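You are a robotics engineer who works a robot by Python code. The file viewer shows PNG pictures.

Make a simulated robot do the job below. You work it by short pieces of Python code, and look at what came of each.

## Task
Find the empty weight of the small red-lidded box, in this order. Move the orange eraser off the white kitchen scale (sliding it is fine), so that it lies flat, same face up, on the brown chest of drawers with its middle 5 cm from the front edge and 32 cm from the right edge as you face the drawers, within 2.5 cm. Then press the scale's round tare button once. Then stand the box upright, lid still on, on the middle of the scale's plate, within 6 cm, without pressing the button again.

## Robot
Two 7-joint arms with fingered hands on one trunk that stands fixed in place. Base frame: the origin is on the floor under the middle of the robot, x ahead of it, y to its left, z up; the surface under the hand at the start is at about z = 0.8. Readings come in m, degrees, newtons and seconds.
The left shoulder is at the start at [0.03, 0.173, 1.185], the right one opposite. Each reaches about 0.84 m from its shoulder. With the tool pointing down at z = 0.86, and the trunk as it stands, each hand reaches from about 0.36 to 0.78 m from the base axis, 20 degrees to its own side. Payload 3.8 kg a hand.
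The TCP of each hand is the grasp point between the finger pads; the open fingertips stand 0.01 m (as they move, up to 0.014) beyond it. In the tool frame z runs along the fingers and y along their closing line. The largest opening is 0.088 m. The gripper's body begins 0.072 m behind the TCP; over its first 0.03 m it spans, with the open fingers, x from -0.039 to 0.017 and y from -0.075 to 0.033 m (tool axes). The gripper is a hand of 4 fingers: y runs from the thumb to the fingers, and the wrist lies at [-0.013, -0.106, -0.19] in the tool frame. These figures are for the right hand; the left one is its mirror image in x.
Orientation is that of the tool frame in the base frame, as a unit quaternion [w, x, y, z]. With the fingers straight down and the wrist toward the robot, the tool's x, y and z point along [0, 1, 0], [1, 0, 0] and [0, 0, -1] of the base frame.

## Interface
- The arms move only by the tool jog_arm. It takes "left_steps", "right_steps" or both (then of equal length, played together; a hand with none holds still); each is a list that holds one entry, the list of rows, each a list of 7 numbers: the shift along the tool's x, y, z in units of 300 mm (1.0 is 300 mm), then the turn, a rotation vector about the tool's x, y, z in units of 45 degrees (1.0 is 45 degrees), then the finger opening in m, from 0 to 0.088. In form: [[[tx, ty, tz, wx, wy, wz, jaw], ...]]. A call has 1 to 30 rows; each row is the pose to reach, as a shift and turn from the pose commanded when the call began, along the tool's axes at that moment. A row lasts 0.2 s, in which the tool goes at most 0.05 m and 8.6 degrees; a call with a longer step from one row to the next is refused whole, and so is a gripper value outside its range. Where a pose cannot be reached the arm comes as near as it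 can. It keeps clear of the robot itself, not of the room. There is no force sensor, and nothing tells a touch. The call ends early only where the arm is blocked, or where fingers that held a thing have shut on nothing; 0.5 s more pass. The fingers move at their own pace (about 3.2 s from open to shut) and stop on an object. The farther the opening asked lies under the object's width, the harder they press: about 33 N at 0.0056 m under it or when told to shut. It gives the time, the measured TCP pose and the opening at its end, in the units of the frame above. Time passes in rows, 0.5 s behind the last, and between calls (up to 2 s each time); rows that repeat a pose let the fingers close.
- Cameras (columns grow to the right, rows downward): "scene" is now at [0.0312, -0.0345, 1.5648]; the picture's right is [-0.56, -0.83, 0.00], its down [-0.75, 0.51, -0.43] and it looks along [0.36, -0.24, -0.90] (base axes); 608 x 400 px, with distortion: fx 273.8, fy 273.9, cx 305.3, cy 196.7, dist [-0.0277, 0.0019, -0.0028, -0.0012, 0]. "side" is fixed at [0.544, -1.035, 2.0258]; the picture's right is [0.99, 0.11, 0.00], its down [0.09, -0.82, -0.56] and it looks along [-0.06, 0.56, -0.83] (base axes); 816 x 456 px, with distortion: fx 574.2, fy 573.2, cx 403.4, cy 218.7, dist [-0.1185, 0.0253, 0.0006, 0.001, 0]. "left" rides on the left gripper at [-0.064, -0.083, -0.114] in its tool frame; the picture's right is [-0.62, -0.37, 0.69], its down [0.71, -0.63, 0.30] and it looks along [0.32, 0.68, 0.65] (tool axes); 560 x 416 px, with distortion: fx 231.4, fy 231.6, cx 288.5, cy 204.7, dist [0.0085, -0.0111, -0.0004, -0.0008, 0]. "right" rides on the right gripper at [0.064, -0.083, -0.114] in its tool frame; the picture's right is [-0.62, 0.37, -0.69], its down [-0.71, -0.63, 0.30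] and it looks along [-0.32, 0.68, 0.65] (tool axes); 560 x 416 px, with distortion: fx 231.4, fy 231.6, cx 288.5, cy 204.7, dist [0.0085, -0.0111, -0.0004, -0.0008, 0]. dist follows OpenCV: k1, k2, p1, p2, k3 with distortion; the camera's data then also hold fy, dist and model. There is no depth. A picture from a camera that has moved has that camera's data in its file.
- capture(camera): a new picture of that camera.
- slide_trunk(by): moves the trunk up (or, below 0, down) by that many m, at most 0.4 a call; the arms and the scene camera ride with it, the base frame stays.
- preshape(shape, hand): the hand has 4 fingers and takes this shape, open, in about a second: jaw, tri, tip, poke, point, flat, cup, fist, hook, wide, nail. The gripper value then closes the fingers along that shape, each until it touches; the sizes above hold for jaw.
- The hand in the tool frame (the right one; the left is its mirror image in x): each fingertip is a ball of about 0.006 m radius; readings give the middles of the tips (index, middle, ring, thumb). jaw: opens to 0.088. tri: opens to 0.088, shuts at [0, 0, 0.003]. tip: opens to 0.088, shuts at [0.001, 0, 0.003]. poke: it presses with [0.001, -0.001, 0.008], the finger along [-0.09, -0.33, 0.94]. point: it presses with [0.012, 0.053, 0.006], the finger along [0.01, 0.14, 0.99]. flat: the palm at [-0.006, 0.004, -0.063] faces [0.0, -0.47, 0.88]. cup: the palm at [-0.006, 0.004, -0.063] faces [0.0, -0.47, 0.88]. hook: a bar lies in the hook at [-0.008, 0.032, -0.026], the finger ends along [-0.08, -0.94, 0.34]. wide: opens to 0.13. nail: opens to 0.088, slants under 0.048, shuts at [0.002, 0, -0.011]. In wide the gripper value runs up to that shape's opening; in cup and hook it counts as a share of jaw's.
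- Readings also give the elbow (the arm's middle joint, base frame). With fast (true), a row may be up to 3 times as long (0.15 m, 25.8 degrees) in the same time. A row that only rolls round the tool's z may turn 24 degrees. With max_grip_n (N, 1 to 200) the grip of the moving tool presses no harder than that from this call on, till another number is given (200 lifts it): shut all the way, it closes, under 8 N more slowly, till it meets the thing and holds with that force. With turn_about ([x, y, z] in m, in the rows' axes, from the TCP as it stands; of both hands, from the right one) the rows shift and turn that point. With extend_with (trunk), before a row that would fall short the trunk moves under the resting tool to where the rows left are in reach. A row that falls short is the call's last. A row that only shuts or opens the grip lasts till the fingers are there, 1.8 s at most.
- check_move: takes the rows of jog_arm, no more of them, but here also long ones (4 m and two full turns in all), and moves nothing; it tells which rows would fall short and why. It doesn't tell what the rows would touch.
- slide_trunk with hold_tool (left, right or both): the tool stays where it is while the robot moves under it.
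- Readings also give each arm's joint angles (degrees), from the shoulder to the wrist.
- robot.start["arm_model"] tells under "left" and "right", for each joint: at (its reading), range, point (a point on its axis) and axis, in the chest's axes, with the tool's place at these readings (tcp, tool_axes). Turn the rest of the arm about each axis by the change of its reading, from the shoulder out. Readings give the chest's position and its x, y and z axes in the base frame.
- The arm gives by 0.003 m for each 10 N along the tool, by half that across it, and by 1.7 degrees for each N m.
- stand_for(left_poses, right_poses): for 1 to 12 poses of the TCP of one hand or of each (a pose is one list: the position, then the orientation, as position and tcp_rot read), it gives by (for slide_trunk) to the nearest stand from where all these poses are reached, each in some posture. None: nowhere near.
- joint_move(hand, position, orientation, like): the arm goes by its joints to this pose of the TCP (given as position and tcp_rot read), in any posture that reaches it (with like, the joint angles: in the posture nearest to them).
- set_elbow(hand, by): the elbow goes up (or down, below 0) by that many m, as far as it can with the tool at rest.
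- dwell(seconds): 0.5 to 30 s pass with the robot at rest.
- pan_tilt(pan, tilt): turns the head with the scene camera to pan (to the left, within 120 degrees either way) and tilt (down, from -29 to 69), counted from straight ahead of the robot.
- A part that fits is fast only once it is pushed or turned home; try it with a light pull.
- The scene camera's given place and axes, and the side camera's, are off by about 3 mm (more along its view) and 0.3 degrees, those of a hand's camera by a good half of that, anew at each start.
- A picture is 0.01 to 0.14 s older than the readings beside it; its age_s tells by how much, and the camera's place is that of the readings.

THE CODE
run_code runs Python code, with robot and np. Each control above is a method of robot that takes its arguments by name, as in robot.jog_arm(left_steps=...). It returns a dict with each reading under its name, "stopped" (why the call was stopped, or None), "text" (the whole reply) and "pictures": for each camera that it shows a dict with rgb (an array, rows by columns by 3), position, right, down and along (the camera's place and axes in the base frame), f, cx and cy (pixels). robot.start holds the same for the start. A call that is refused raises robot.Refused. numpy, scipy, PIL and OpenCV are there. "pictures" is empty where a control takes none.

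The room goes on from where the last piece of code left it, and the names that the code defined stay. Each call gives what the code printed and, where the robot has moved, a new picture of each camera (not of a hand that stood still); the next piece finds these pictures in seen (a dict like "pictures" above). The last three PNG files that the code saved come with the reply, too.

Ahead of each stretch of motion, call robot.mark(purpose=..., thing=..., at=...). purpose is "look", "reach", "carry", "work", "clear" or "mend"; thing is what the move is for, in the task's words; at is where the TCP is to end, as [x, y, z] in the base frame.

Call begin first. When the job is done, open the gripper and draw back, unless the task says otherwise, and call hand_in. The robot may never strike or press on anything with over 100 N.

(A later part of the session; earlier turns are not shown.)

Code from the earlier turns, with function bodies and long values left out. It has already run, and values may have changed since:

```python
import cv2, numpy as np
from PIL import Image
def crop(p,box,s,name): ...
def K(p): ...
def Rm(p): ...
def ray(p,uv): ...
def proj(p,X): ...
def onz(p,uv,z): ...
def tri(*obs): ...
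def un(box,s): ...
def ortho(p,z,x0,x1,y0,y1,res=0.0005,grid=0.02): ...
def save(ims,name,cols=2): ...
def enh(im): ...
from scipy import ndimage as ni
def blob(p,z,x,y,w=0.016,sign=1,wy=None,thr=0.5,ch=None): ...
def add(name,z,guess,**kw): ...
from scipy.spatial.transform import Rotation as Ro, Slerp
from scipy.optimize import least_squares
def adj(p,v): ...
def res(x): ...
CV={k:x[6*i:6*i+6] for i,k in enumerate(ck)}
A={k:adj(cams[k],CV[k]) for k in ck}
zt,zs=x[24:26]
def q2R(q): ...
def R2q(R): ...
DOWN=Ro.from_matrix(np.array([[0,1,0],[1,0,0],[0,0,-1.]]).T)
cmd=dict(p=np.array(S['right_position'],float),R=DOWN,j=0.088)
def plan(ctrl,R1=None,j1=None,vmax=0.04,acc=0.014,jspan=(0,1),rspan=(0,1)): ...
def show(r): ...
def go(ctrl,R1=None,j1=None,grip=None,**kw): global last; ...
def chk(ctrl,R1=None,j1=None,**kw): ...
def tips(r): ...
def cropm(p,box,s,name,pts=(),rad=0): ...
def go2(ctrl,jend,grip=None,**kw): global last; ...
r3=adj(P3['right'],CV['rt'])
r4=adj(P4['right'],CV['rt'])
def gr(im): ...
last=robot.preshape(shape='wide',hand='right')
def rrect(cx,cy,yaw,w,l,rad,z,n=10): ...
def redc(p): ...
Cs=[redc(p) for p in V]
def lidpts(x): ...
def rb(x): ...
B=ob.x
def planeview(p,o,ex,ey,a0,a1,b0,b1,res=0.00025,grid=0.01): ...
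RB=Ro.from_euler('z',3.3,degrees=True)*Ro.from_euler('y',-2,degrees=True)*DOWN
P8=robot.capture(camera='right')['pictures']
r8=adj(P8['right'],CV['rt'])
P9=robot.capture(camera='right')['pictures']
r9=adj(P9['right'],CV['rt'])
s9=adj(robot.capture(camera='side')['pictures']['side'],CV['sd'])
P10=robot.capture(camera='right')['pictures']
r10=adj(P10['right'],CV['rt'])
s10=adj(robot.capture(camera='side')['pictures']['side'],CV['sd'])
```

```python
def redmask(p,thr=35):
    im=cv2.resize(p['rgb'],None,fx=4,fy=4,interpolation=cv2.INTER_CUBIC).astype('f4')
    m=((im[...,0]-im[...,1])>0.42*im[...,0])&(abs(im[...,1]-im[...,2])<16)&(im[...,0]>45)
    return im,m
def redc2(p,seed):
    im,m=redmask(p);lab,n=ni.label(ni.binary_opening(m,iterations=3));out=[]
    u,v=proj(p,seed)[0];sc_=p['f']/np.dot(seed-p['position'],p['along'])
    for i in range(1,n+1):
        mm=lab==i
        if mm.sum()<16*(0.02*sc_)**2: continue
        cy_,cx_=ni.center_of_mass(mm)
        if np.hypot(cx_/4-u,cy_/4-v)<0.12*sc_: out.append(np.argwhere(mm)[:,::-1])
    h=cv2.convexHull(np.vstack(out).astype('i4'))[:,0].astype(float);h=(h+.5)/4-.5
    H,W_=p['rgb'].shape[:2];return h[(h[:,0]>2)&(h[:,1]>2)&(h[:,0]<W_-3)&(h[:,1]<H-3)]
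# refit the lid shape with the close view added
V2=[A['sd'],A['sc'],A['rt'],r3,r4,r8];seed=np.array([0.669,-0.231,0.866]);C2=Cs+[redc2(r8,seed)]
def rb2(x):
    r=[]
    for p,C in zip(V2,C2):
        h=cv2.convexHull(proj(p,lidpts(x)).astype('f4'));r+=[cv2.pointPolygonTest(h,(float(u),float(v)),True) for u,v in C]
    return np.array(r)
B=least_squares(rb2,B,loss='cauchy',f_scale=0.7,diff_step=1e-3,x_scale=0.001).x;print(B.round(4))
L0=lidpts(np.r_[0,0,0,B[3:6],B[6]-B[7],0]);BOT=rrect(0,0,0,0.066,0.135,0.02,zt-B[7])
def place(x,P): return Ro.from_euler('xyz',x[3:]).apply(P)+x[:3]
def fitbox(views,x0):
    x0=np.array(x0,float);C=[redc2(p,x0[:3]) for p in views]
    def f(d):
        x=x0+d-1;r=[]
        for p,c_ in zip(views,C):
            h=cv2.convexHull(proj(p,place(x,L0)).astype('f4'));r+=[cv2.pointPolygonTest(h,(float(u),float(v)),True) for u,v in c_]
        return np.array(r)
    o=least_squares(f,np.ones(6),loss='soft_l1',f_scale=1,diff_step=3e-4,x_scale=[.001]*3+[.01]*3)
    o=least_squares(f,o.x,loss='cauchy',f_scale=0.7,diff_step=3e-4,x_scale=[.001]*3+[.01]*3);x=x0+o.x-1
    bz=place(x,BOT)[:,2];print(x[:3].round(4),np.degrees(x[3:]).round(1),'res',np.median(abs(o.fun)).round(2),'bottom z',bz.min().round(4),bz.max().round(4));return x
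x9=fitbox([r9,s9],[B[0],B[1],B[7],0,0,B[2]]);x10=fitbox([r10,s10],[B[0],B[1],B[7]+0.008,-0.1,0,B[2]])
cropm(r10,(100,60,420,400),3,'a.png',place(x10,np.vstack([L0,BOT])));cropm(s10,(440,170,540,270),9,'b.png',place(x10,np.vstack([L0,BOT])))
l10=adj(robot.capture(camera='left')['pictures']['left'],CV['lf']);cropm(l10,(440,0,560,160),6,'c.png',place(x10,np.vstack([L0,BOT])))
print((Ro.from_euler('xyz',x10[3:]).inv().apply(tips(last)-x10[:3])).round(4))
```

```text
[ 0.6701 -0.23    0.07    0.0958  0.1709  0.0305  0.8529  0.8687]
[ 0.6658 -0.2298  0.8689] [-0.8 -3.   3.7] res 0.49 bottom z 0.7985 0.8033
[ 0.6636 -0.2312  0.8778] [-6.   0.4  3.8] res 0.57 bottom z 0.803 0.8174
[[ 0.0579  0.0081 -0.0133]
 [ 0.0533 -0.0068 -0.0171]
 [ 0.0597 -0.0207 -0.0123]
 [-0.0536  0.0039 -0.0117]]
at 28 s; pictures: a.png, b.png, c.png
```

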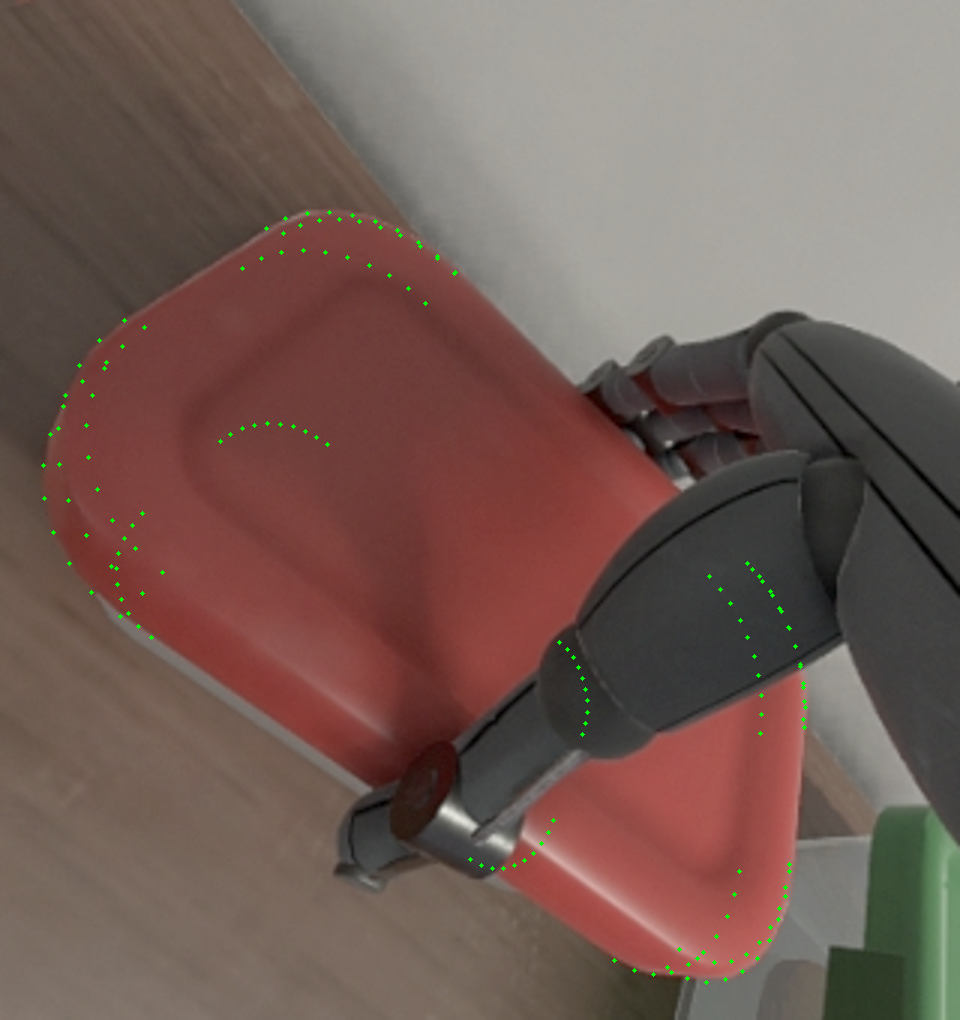

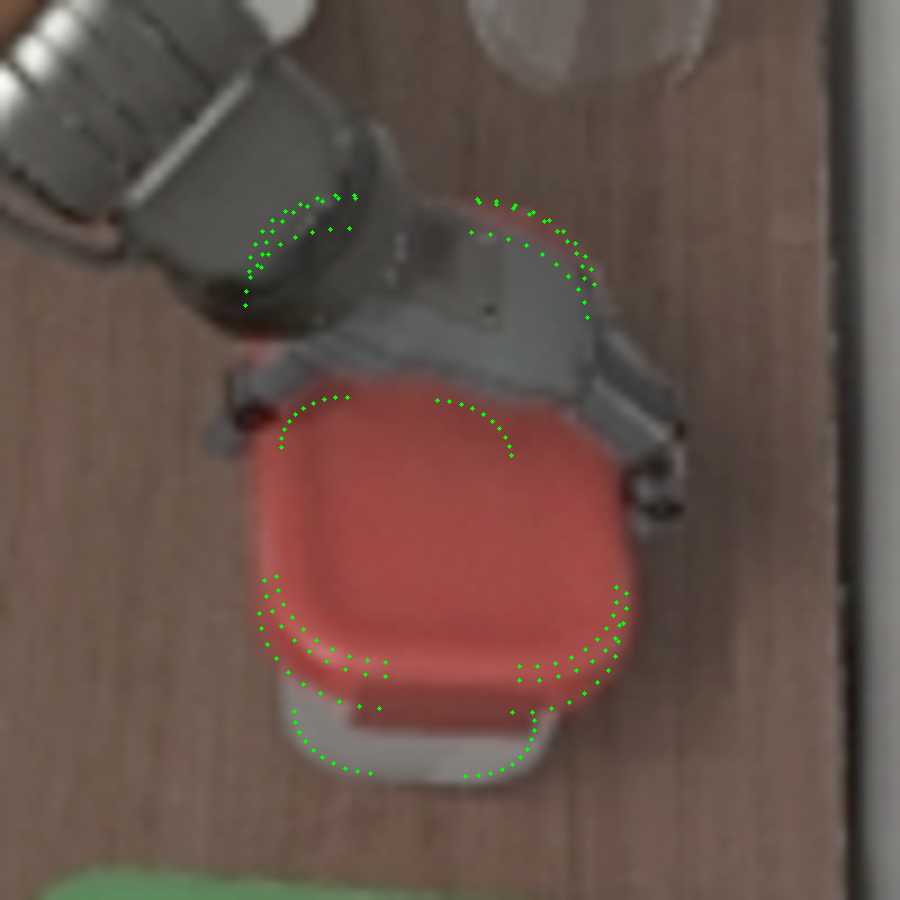

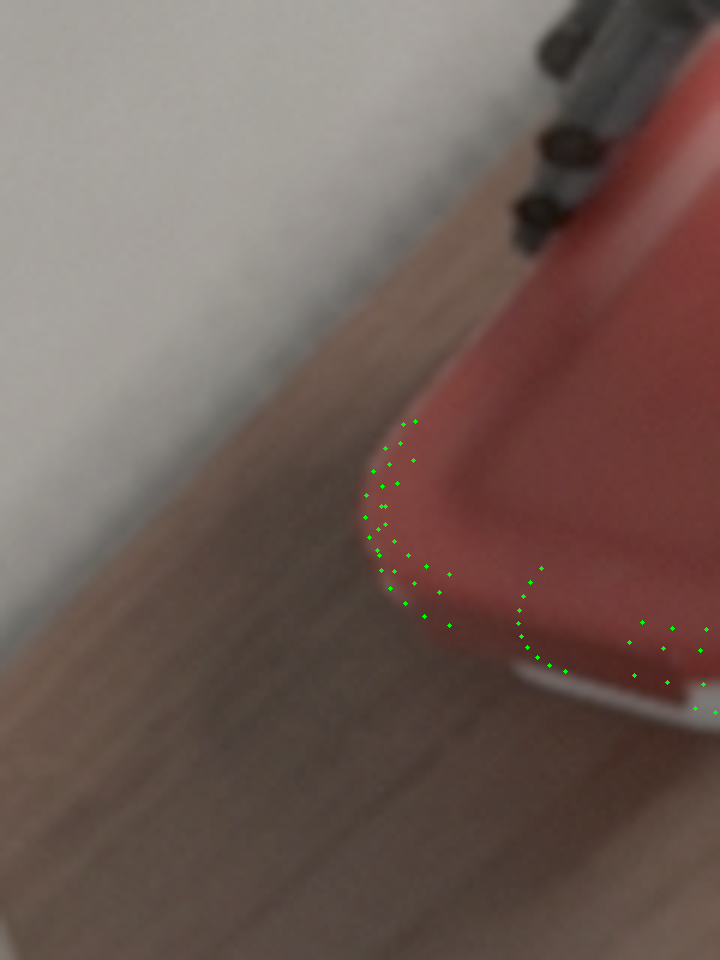

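```python
def look(x0):
    rr=adj(robot.capture(camera='right')['pictures']['right'],CV['rt']);ss=adj(robot.capture(camera='side')['pictures']['side'],CV['sd'])
    x=fitbox([rr,ss],x0);print((Ro.from_euler('xyz',x[3:]).inv().apply(tips(last)-x[:3])).round(4));return x,rr,ss
r=go([(0.667,-0.229,0.8735)],vmax=0.005,acc=0.004)
x11,r11,s11=look(x10+[-0.002,0,0.01,0,0,0])
cropm(r11,(100,60,420,400),3,'a.png');cropm(s11,(440,170,540,270),9,'b.png')
```

```text
stopped: None t 29.6
  right_position [0.6666, -0.2295, 0.8736]
  right_tcp_rot [0.012, 0.687, 0.727, 0.013]
  right_gripper_width 0.0937
  right_fingertips [[0.0044, 0.0511, 0.0021], [-0.0081, 0.0476, 0.0045], [-0.0231, 0.053, -0.0019], [0.0021, -0.0589, -0.0028]]
  right_joint angles [5.3, 66.2, -11.9, 71.5, 41.0, 2.0, -57.0]
  right_elbow [0.3393, -0.2424, 1.265]
  chest position [-0.0006, -0.0006, 1.1858]
[ 0.6616 -0.229   0.8869] [-10.1   1.7   3.7] res 0.43 bottom z 0.8077 0.8321
[[ 0.0565  0.0052 -0.0112]
 [ 0.0531 -0.0066 -0.016 ]
 [ 0.058  -0.0226 -0.012 ]
 [-0.0536  0.0042 -0.0136]]
at 30 s; pictures: scene, right, side, a.png, b.png
```

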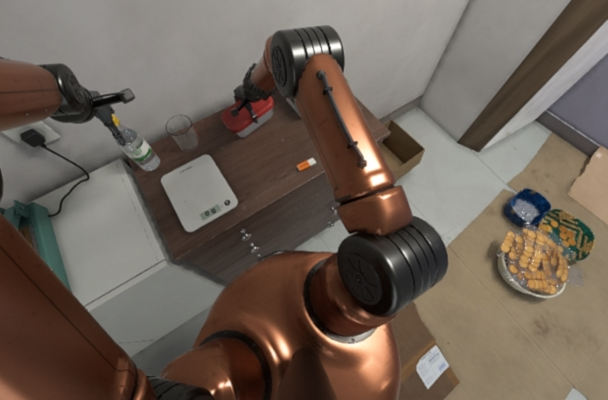

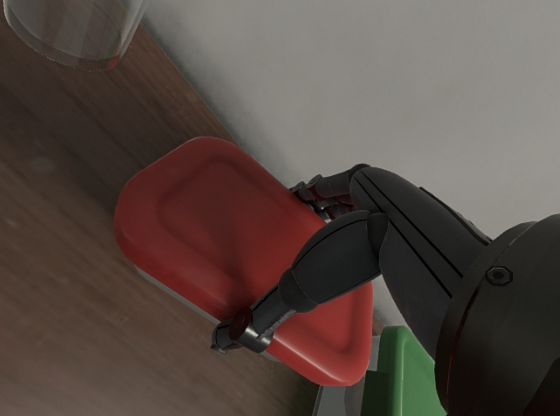

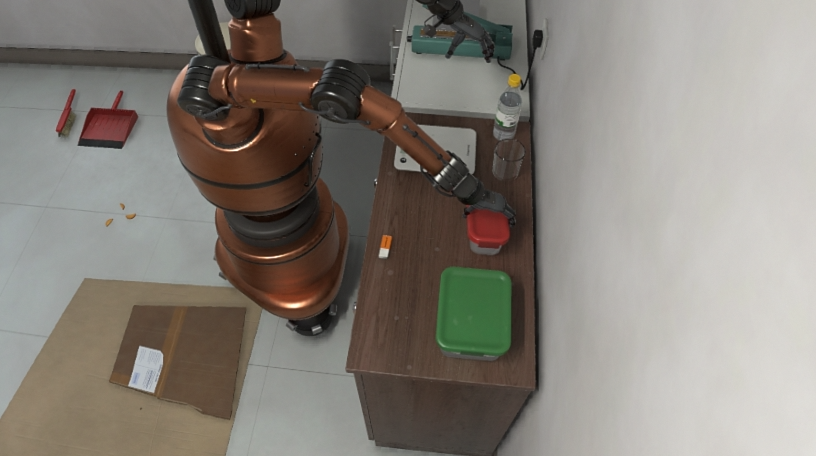

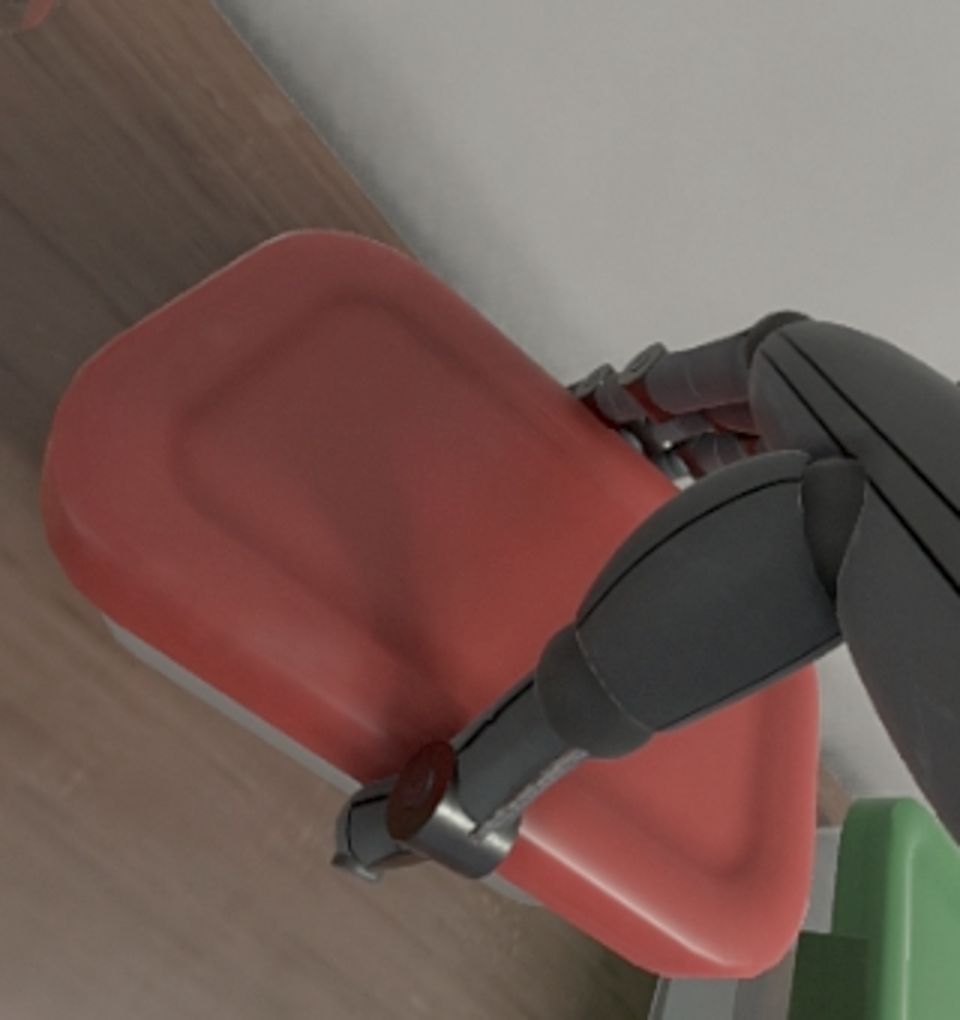

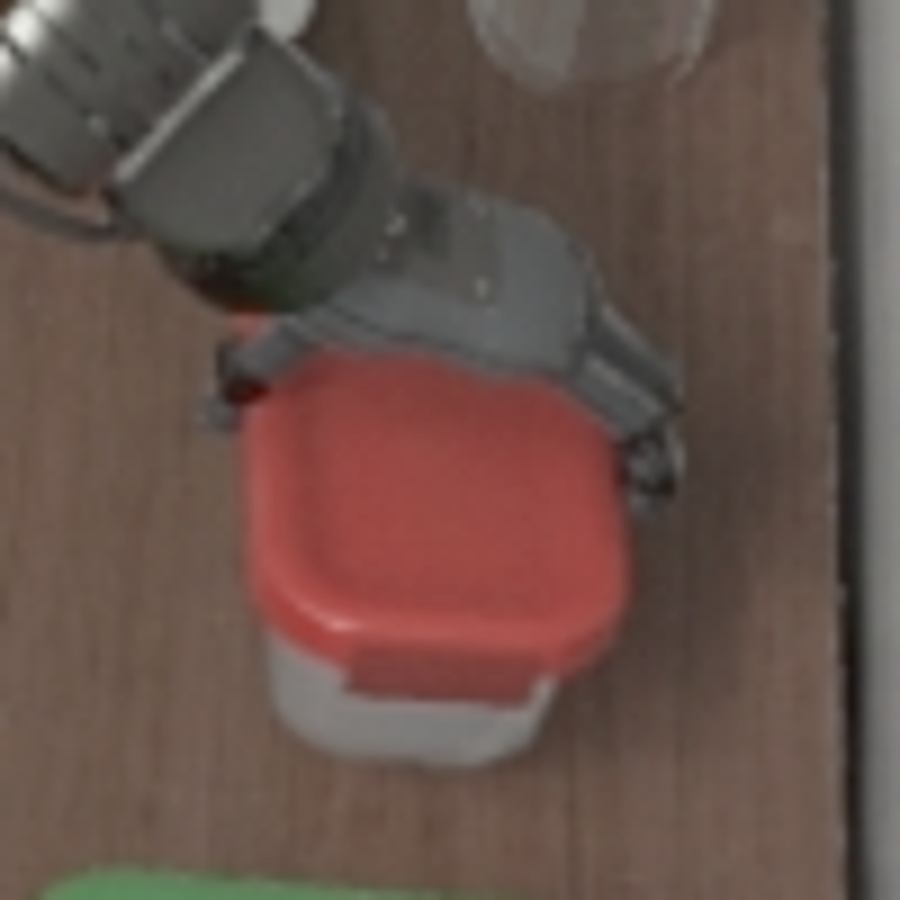

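```python
last=robot.dwell(seconds=1.0);show(last)
x12,r12,s12=look(x11)
```

```text
stopped: None t 30.6
  right_position [0.667, -0.2295, 0.8736]
  right_tcp_rot [0.012, 0.687, 0.727, 0.013]
  right_gripper_width 0.0946
  right_fingertips [[0.0061, 0.0512, 0.002], [-0.0091, 0.0467, 0.0044], [-0.0227, 0.0518, -0.0023], [0.0013, -0.0589, -0.0034]]
  right_joint angles [5.3, 66.3, -12.0, 71.4, 41.0, 2.2, -56.9]
  right_elbow [0.3393, -0.2424, 1.265]
  chest position [-0.0006, -0.0005, 1.1858]
[ 0.6618 -0.2291  0.8867] [-9.6  2.   3.8] res 0.53 bottom z 0.8078 0.8314
[[ 0.0568  0.0067 -0.0103]
 [ 0.0524 -0.0078 -0.0156]
 [ 0.0569 -0.0224 -0.0109]
 [-0.0534  0.0034 -0.0133]]
at 31 s; pictures: scene, side
```

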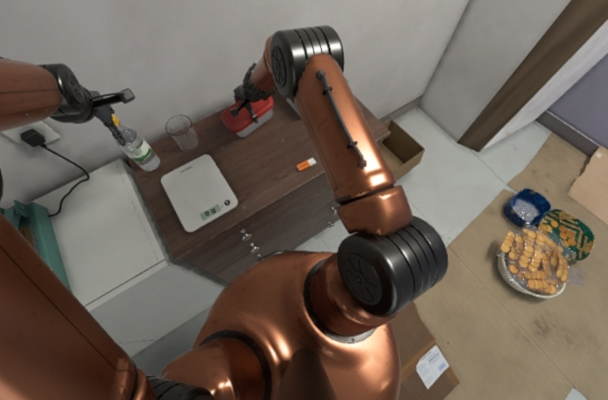

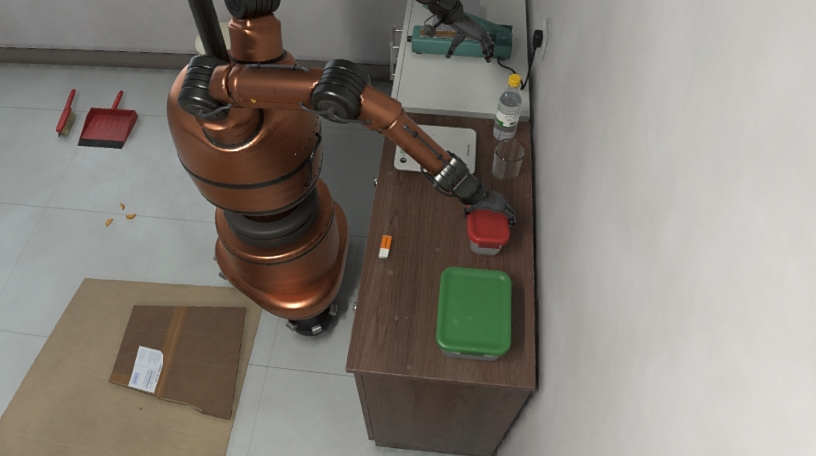

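```python
Rb=Ro.from_euler('xyz',x12[3:]);RN=Rb.inv()*cmd['R'];off=Rb.inv().apply(np.array(last['right_position'])-x12[:3]);print(off)
HB=B[7]-zt;tgt=np.array([0.533,0.030,zs+HB])+off;print(tgt)
path=[(0.645,-0.227,0.902),(0.548,-0.19,0.908),(tgt[0],tgt[1],0.906),(tgt[0],tgt[1],0.887)]
chk(path,R1=RN,vmax=0.028,acc=0.006,rspan=(0,0.7))
robot.mark(purpose="carry",thing="small red-lidded box",at=[float(v) for v in tgt.round(3)])
r=go(path,R1=RN,vmax=0.028,acc=0.006,rspan=(0,0.7))
x13,r13,s13=look([0.533,0.030,0.90,0,0,0])
cropm(r13,(60,60,420,416),3,'a.png',place(x13,L0));cropm(s13,(385,90,485,190),9,'b.png',place(x13,np.vstack([L0,BOT])))
```

```text
[ 0.00556879  0.00142839 -0.0128528 ]
[0.53856879 0.03142839 0.87346737]
17 every row is in reach
right fingertips at the last pose, as now bent (base frame): [[0.59, 0.037, 0.891], [0.586, 0.023, 0.885], [0.59, 0.008, 0.89], [0.48, 0.033, 0.888]]
stopped: None t 34.3
  right_position [0.5389, 0.0321, 0.8872]
  right_tcp_rot [-0.035, 0.709, 0.699, 0.085]
  right_gripper_width 0.0946
  right_fingertips [[0.0049, 0.05, 0.0024], [-0.0091, 0.0467, 0.0044], [-0.0232, 0.0538, -0.0026], [0.0013, -0.0589, -0.0034]]
  right_joint angles [2.2, 66.6, 22.3, 103.7, 42.8, -43.0, -50.0]
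  right_elbow [0.3379, -0.2052, 1.2776]
  chest position [0.001, -0.0011, 1.1851]
[0.5331 0.0284 0.8997] [-1.3  0.6  0.1] res 0.41 bottom z 0.83 0.8334
[[ 0.056   0.0081 -0.0099]
 [ 0.0527 -0.0052 -0.0148]
 [ 0.0591 -0.0206 -0.0101]
 [-0.0531  0.006  -0.0134]]
at 34 s; pictures: scene, right, side, a.png, b.png
```

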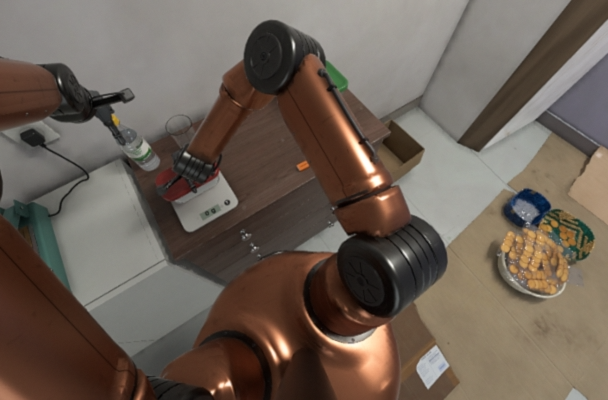

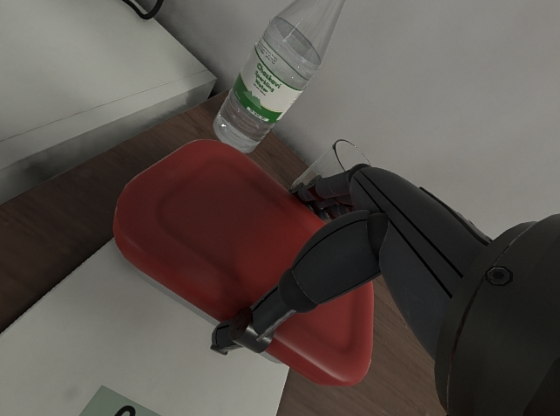

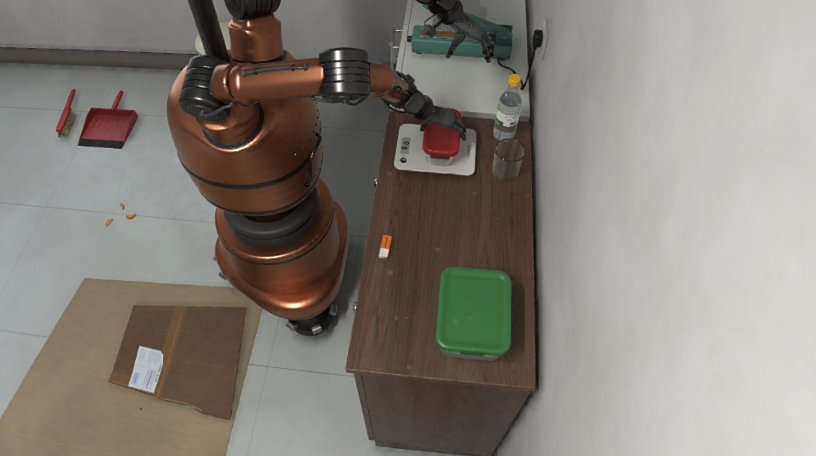

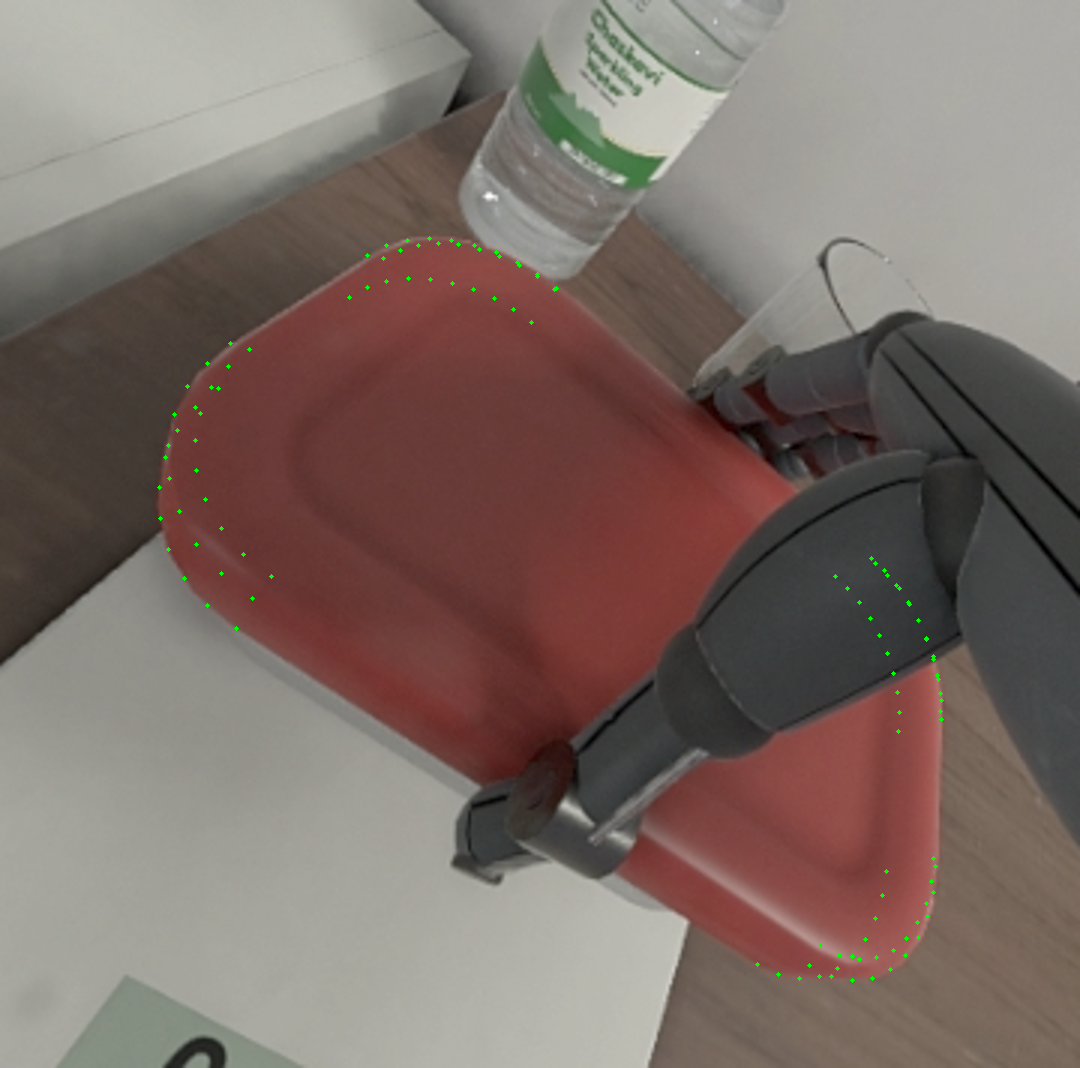

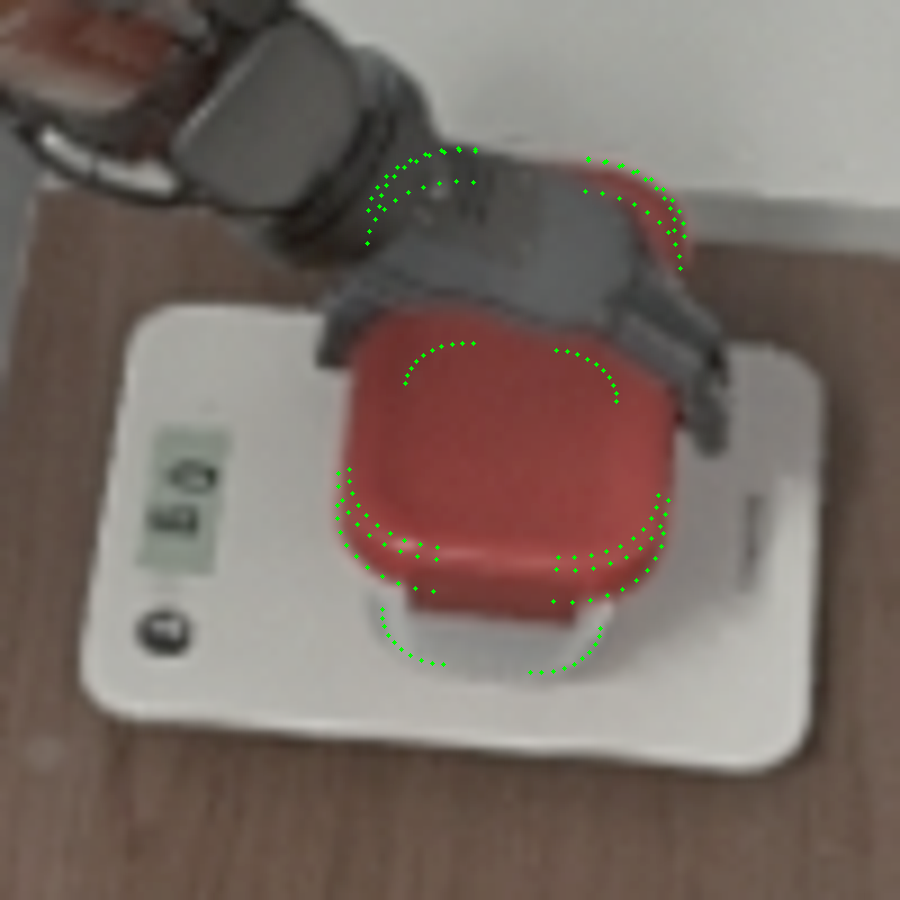

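```python
robot.mark(purpose="carry",thing="small red-lidded box",at=[0.538,0.033,0.8725])
r=go([(0.538,0.033,0.8725)],R1=Ro.from_euler('xy',[1.0,-0.4],degrees=True)*cmd['R'],vmax=0.005,acc=0.004)
x14,r14,s14=look(x13-[0,0,0.014,0,0,0])
cropm(s14,(385,90,485,190),9,'b.png')
```

```text
stopped: None t 35.5
  right_position [0.5394, 0.0336, 0.876]
  right_tcp_rot [-0.036, 0.707, 0.7, 0.094]
  right_gripper_width 0.0946
  right_fingertips [[0.0049, 0.05, 0.0024], [-0.0091, 0.0467, 0.0044], [-0.0232, 0.0538, -0.0026], [0.0013, -0.0589, -0.0034]]
  right_joint angles [3.3, 68.7, 22.5, 103.3, 39.0, -43.8, -47.5]
  right_elbow [0.3456, -0.2076, 1.2654]
  chest position [0.0007, -0.0012, 1.1851]
[0.5333 0.0308 0.8864] [-0.9 -2.3 -0.3] res 0.42 bottom z 0.8163 0.8206
[[ 0.0558  0.0077 -0.01  ]
 [ 0.0525 -0.0056 -0.0149]
 [ 0.0592 -0.0209 -0.0105]
 [-0.0533  0.0044 -0.0094]]
at 36 s; pictures: scene, right, side, b.png
```

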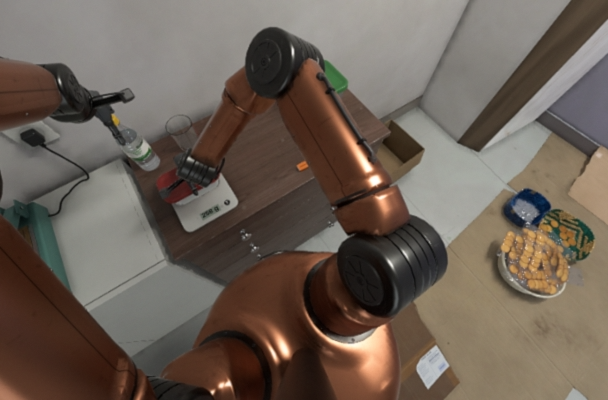

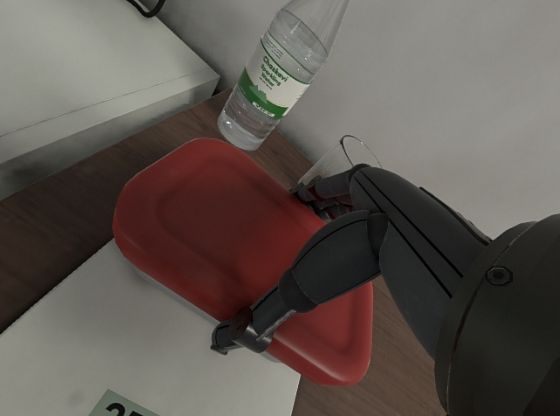

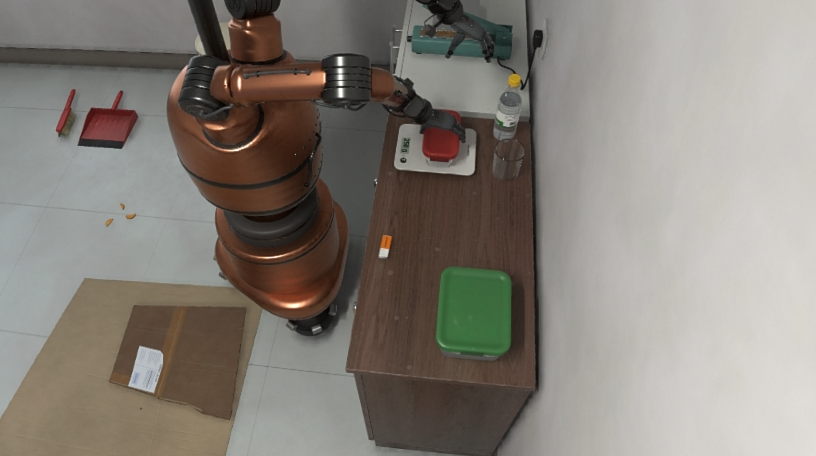

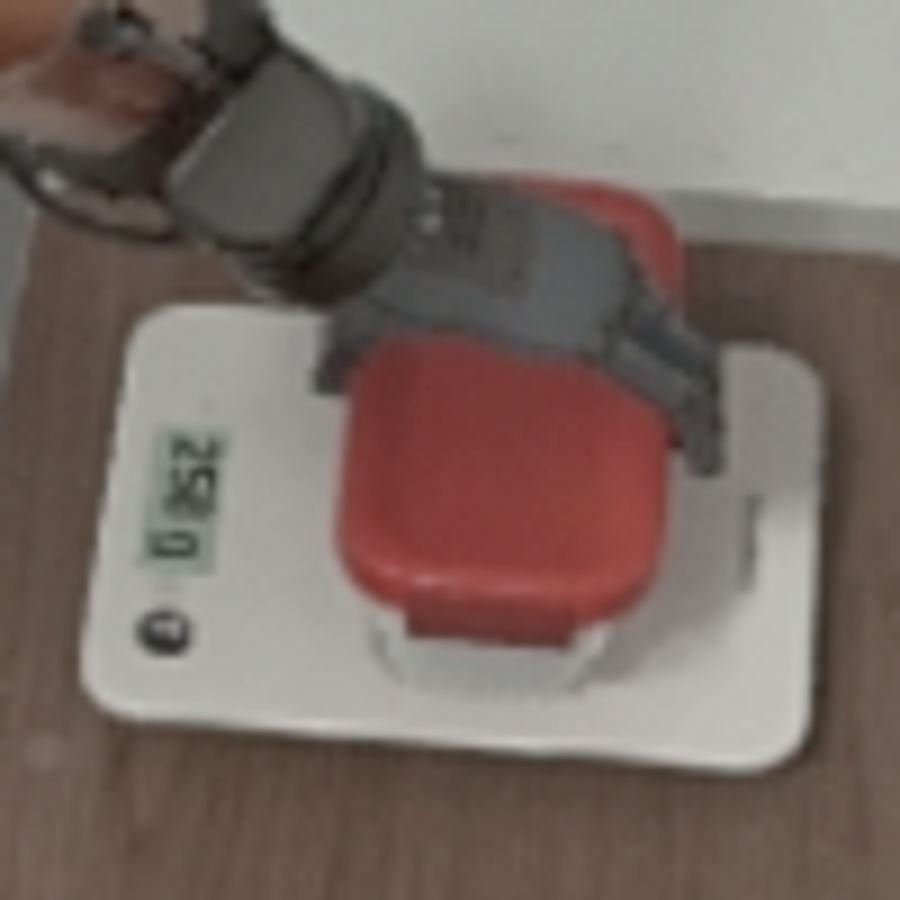

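```python
robot.mark(purpose="clear",thing="small red-lidded box",at=[0.45,-0.17,0.98])
rows,new=plan([(0.538,0.028,0.925),(0.50,-0.07,0.955),(0.45,-0.17,0.98)],vmax=0.035,acc=0.009)
rows=[[0,0,0,0,0,0,0.13]]+[r_[:6]+[0.13] for r_ in rows];new['j']=0.13
print(robot.check_move(right_steps=[rows])['text'])
last=robot.jog_arm(right_steps=[rows]);cmd.update(new);show(last)
```

```text
every row is in reach
right fingertips at the last pose, as now bent (base frame): [[0.5, -0.166, 0.984], [0.497, -0.179, 0.978], [0.502, -0.194, 0.983], [0.391, -0.168, 0.981]]
stopped: None t 39.4
  right_position [0.4487, -0.1689, 0.9811]
  right_tcp_rot [-0.038, 0.707, 0.7, 0.094]
  right_gripper_width 0.1299
  right_fingertips [[0.0058, 0.0718, -0.0133], [-0.0091, 0.0706, -0.0105], [-0.0227, 0.0712, -0.0141], [0.0, -0.0707, -0.0137]]
  right_joint angles [33.5, 32.3, 27.3, 135.1, 22.5, -29.7, -42.9]
  right_elbow [0.2063, -0.352, 1.394]
  chest position [0.0009, -0.0011, 1.1852]
at 39 s; pictures: scene, right, side
```

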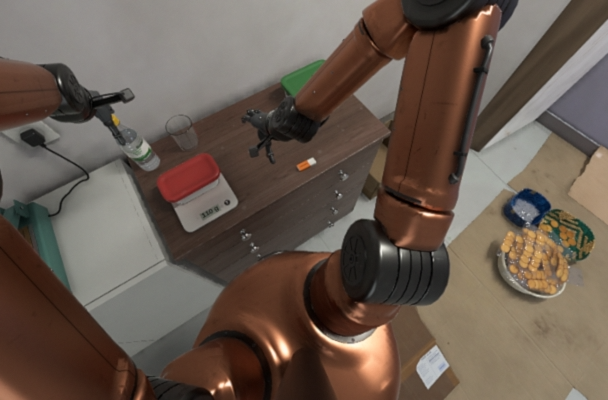

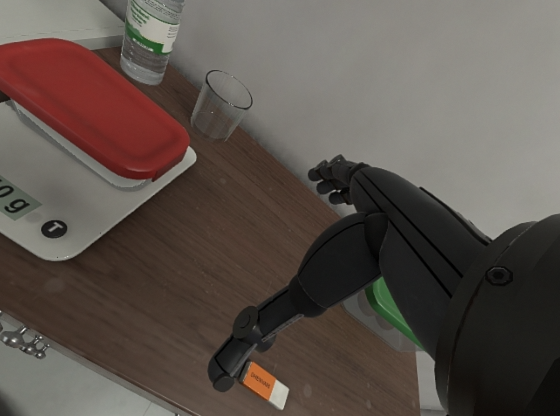

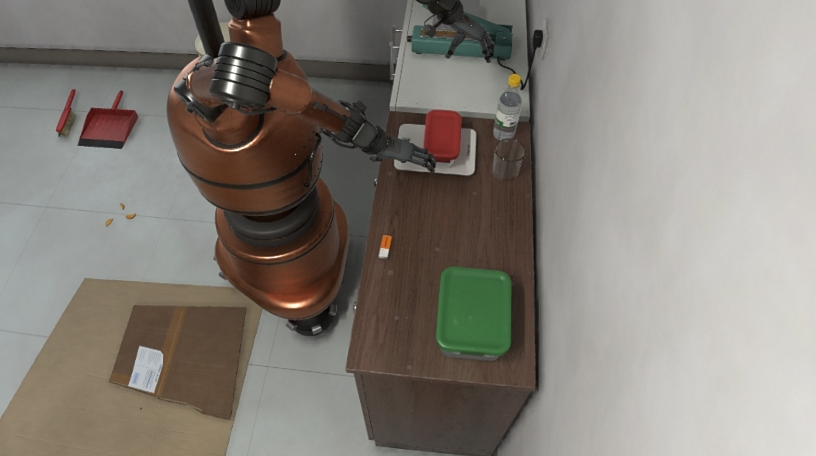

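```python
last=robot.dwell(seconds=1.0)
PF={k:robot.capture(camera=k)['pictures'][k] for k in ('scene','side','right','left')}
fs,fc,fr_,fl=adj(PF['side'],CV['sd']),adj(PF['scene'],CV['sc']),adj(PF['right'],CV['rt']),adj(PF['left'],CV['lf'])
xf=fitbox([fr_,fc,fs],[0.535,0.03,0.886,0,0,0])
st=[robot.capture(camera='scene')['pictures']['scene']['rgb'].astype('f4') for _ in range(4)]
fc2=dict(fc);av=np.mean(st,0);fc2['rgb']=np.clip(av+1.5*(av-cv2.GaussianBlur(av,(0,0),1)),0,255).astype('u1')
save([ortho(p,zs,0.40,0.47,-0.05,0.09,res=0.00025,grid=0) for p in (fc2,fr_,fl,fs)],'a.png')
save([ortho(p,zt+0.011,0.33,0.82,-0.66,0.22,res=0.001,grid=0.05) for p in (fs,fc)],'b.png',cols=1)
Image.fromarray(PF['left']['rgb']).save('c.png')
```

```text
[0.5359 0.0286 0.8882] [-0.6 -1.9  1. ] res 0.34 bottom z 0.8185 0.8217
at 40 s; pictures: scene, side, a.png, b.png, c.png
```

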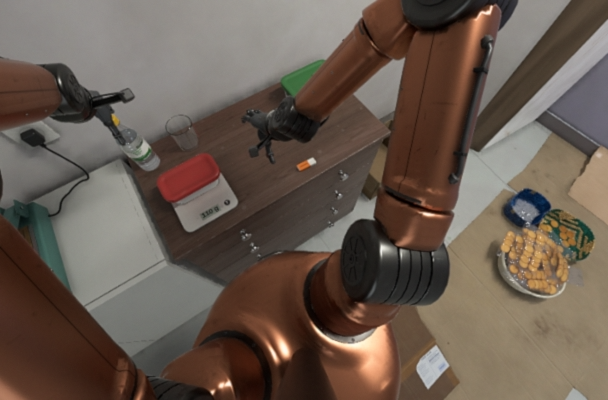

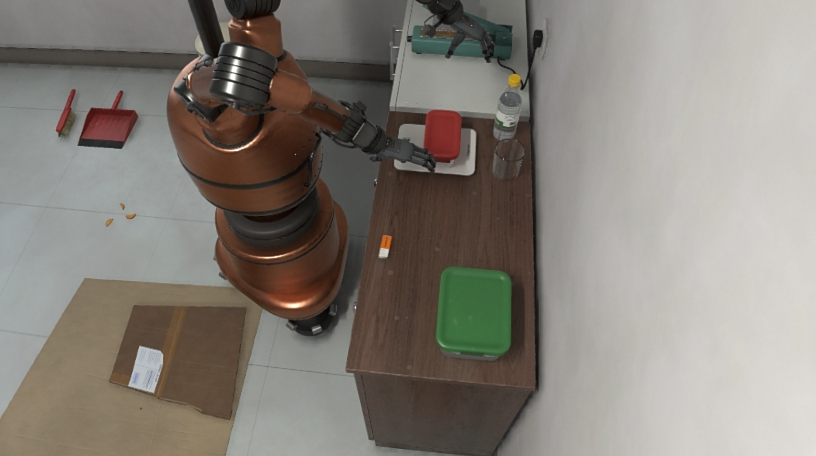

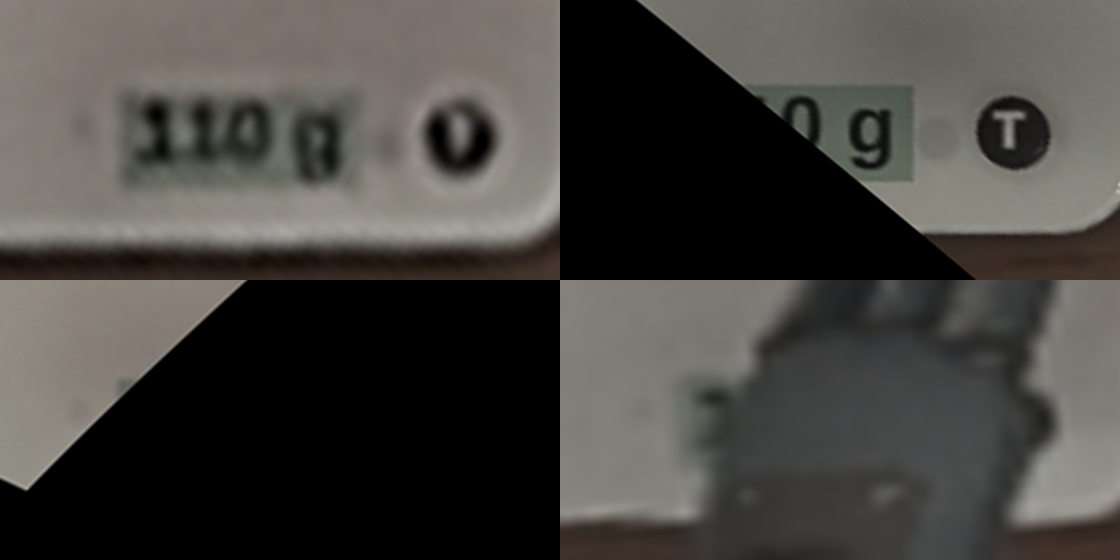

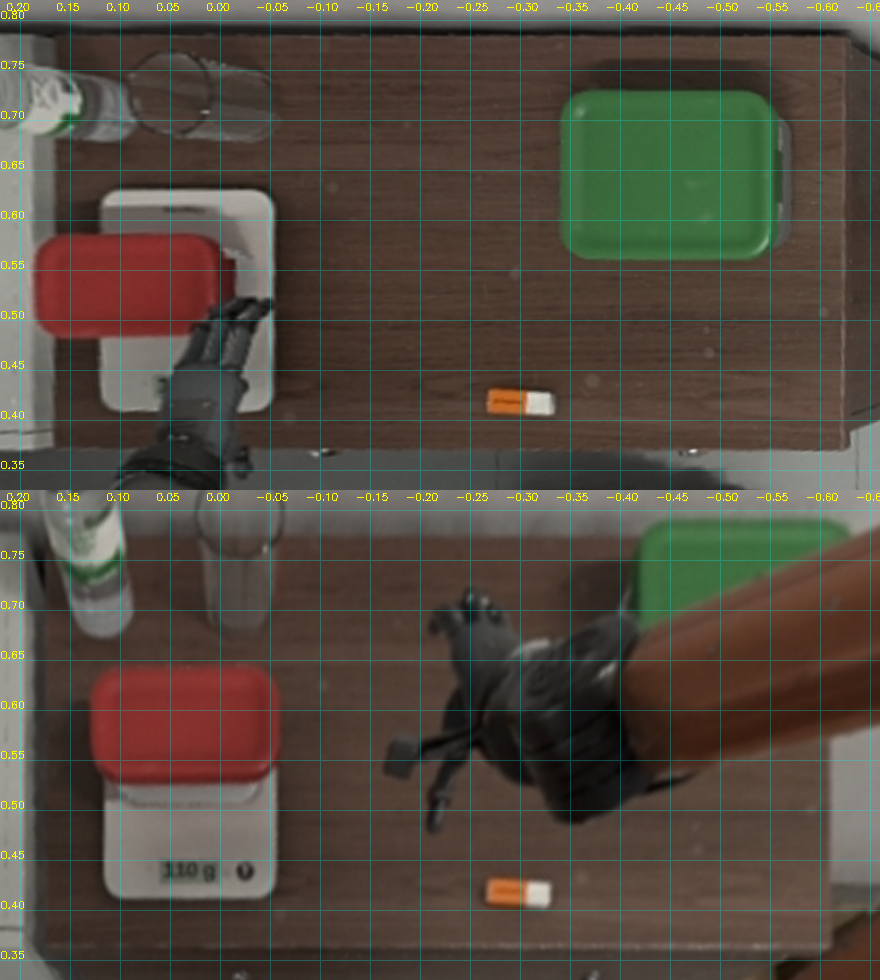

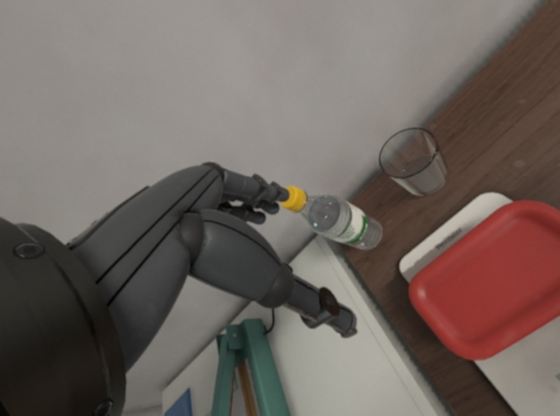

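Request:
hand_in()

```text
Handed in.
```

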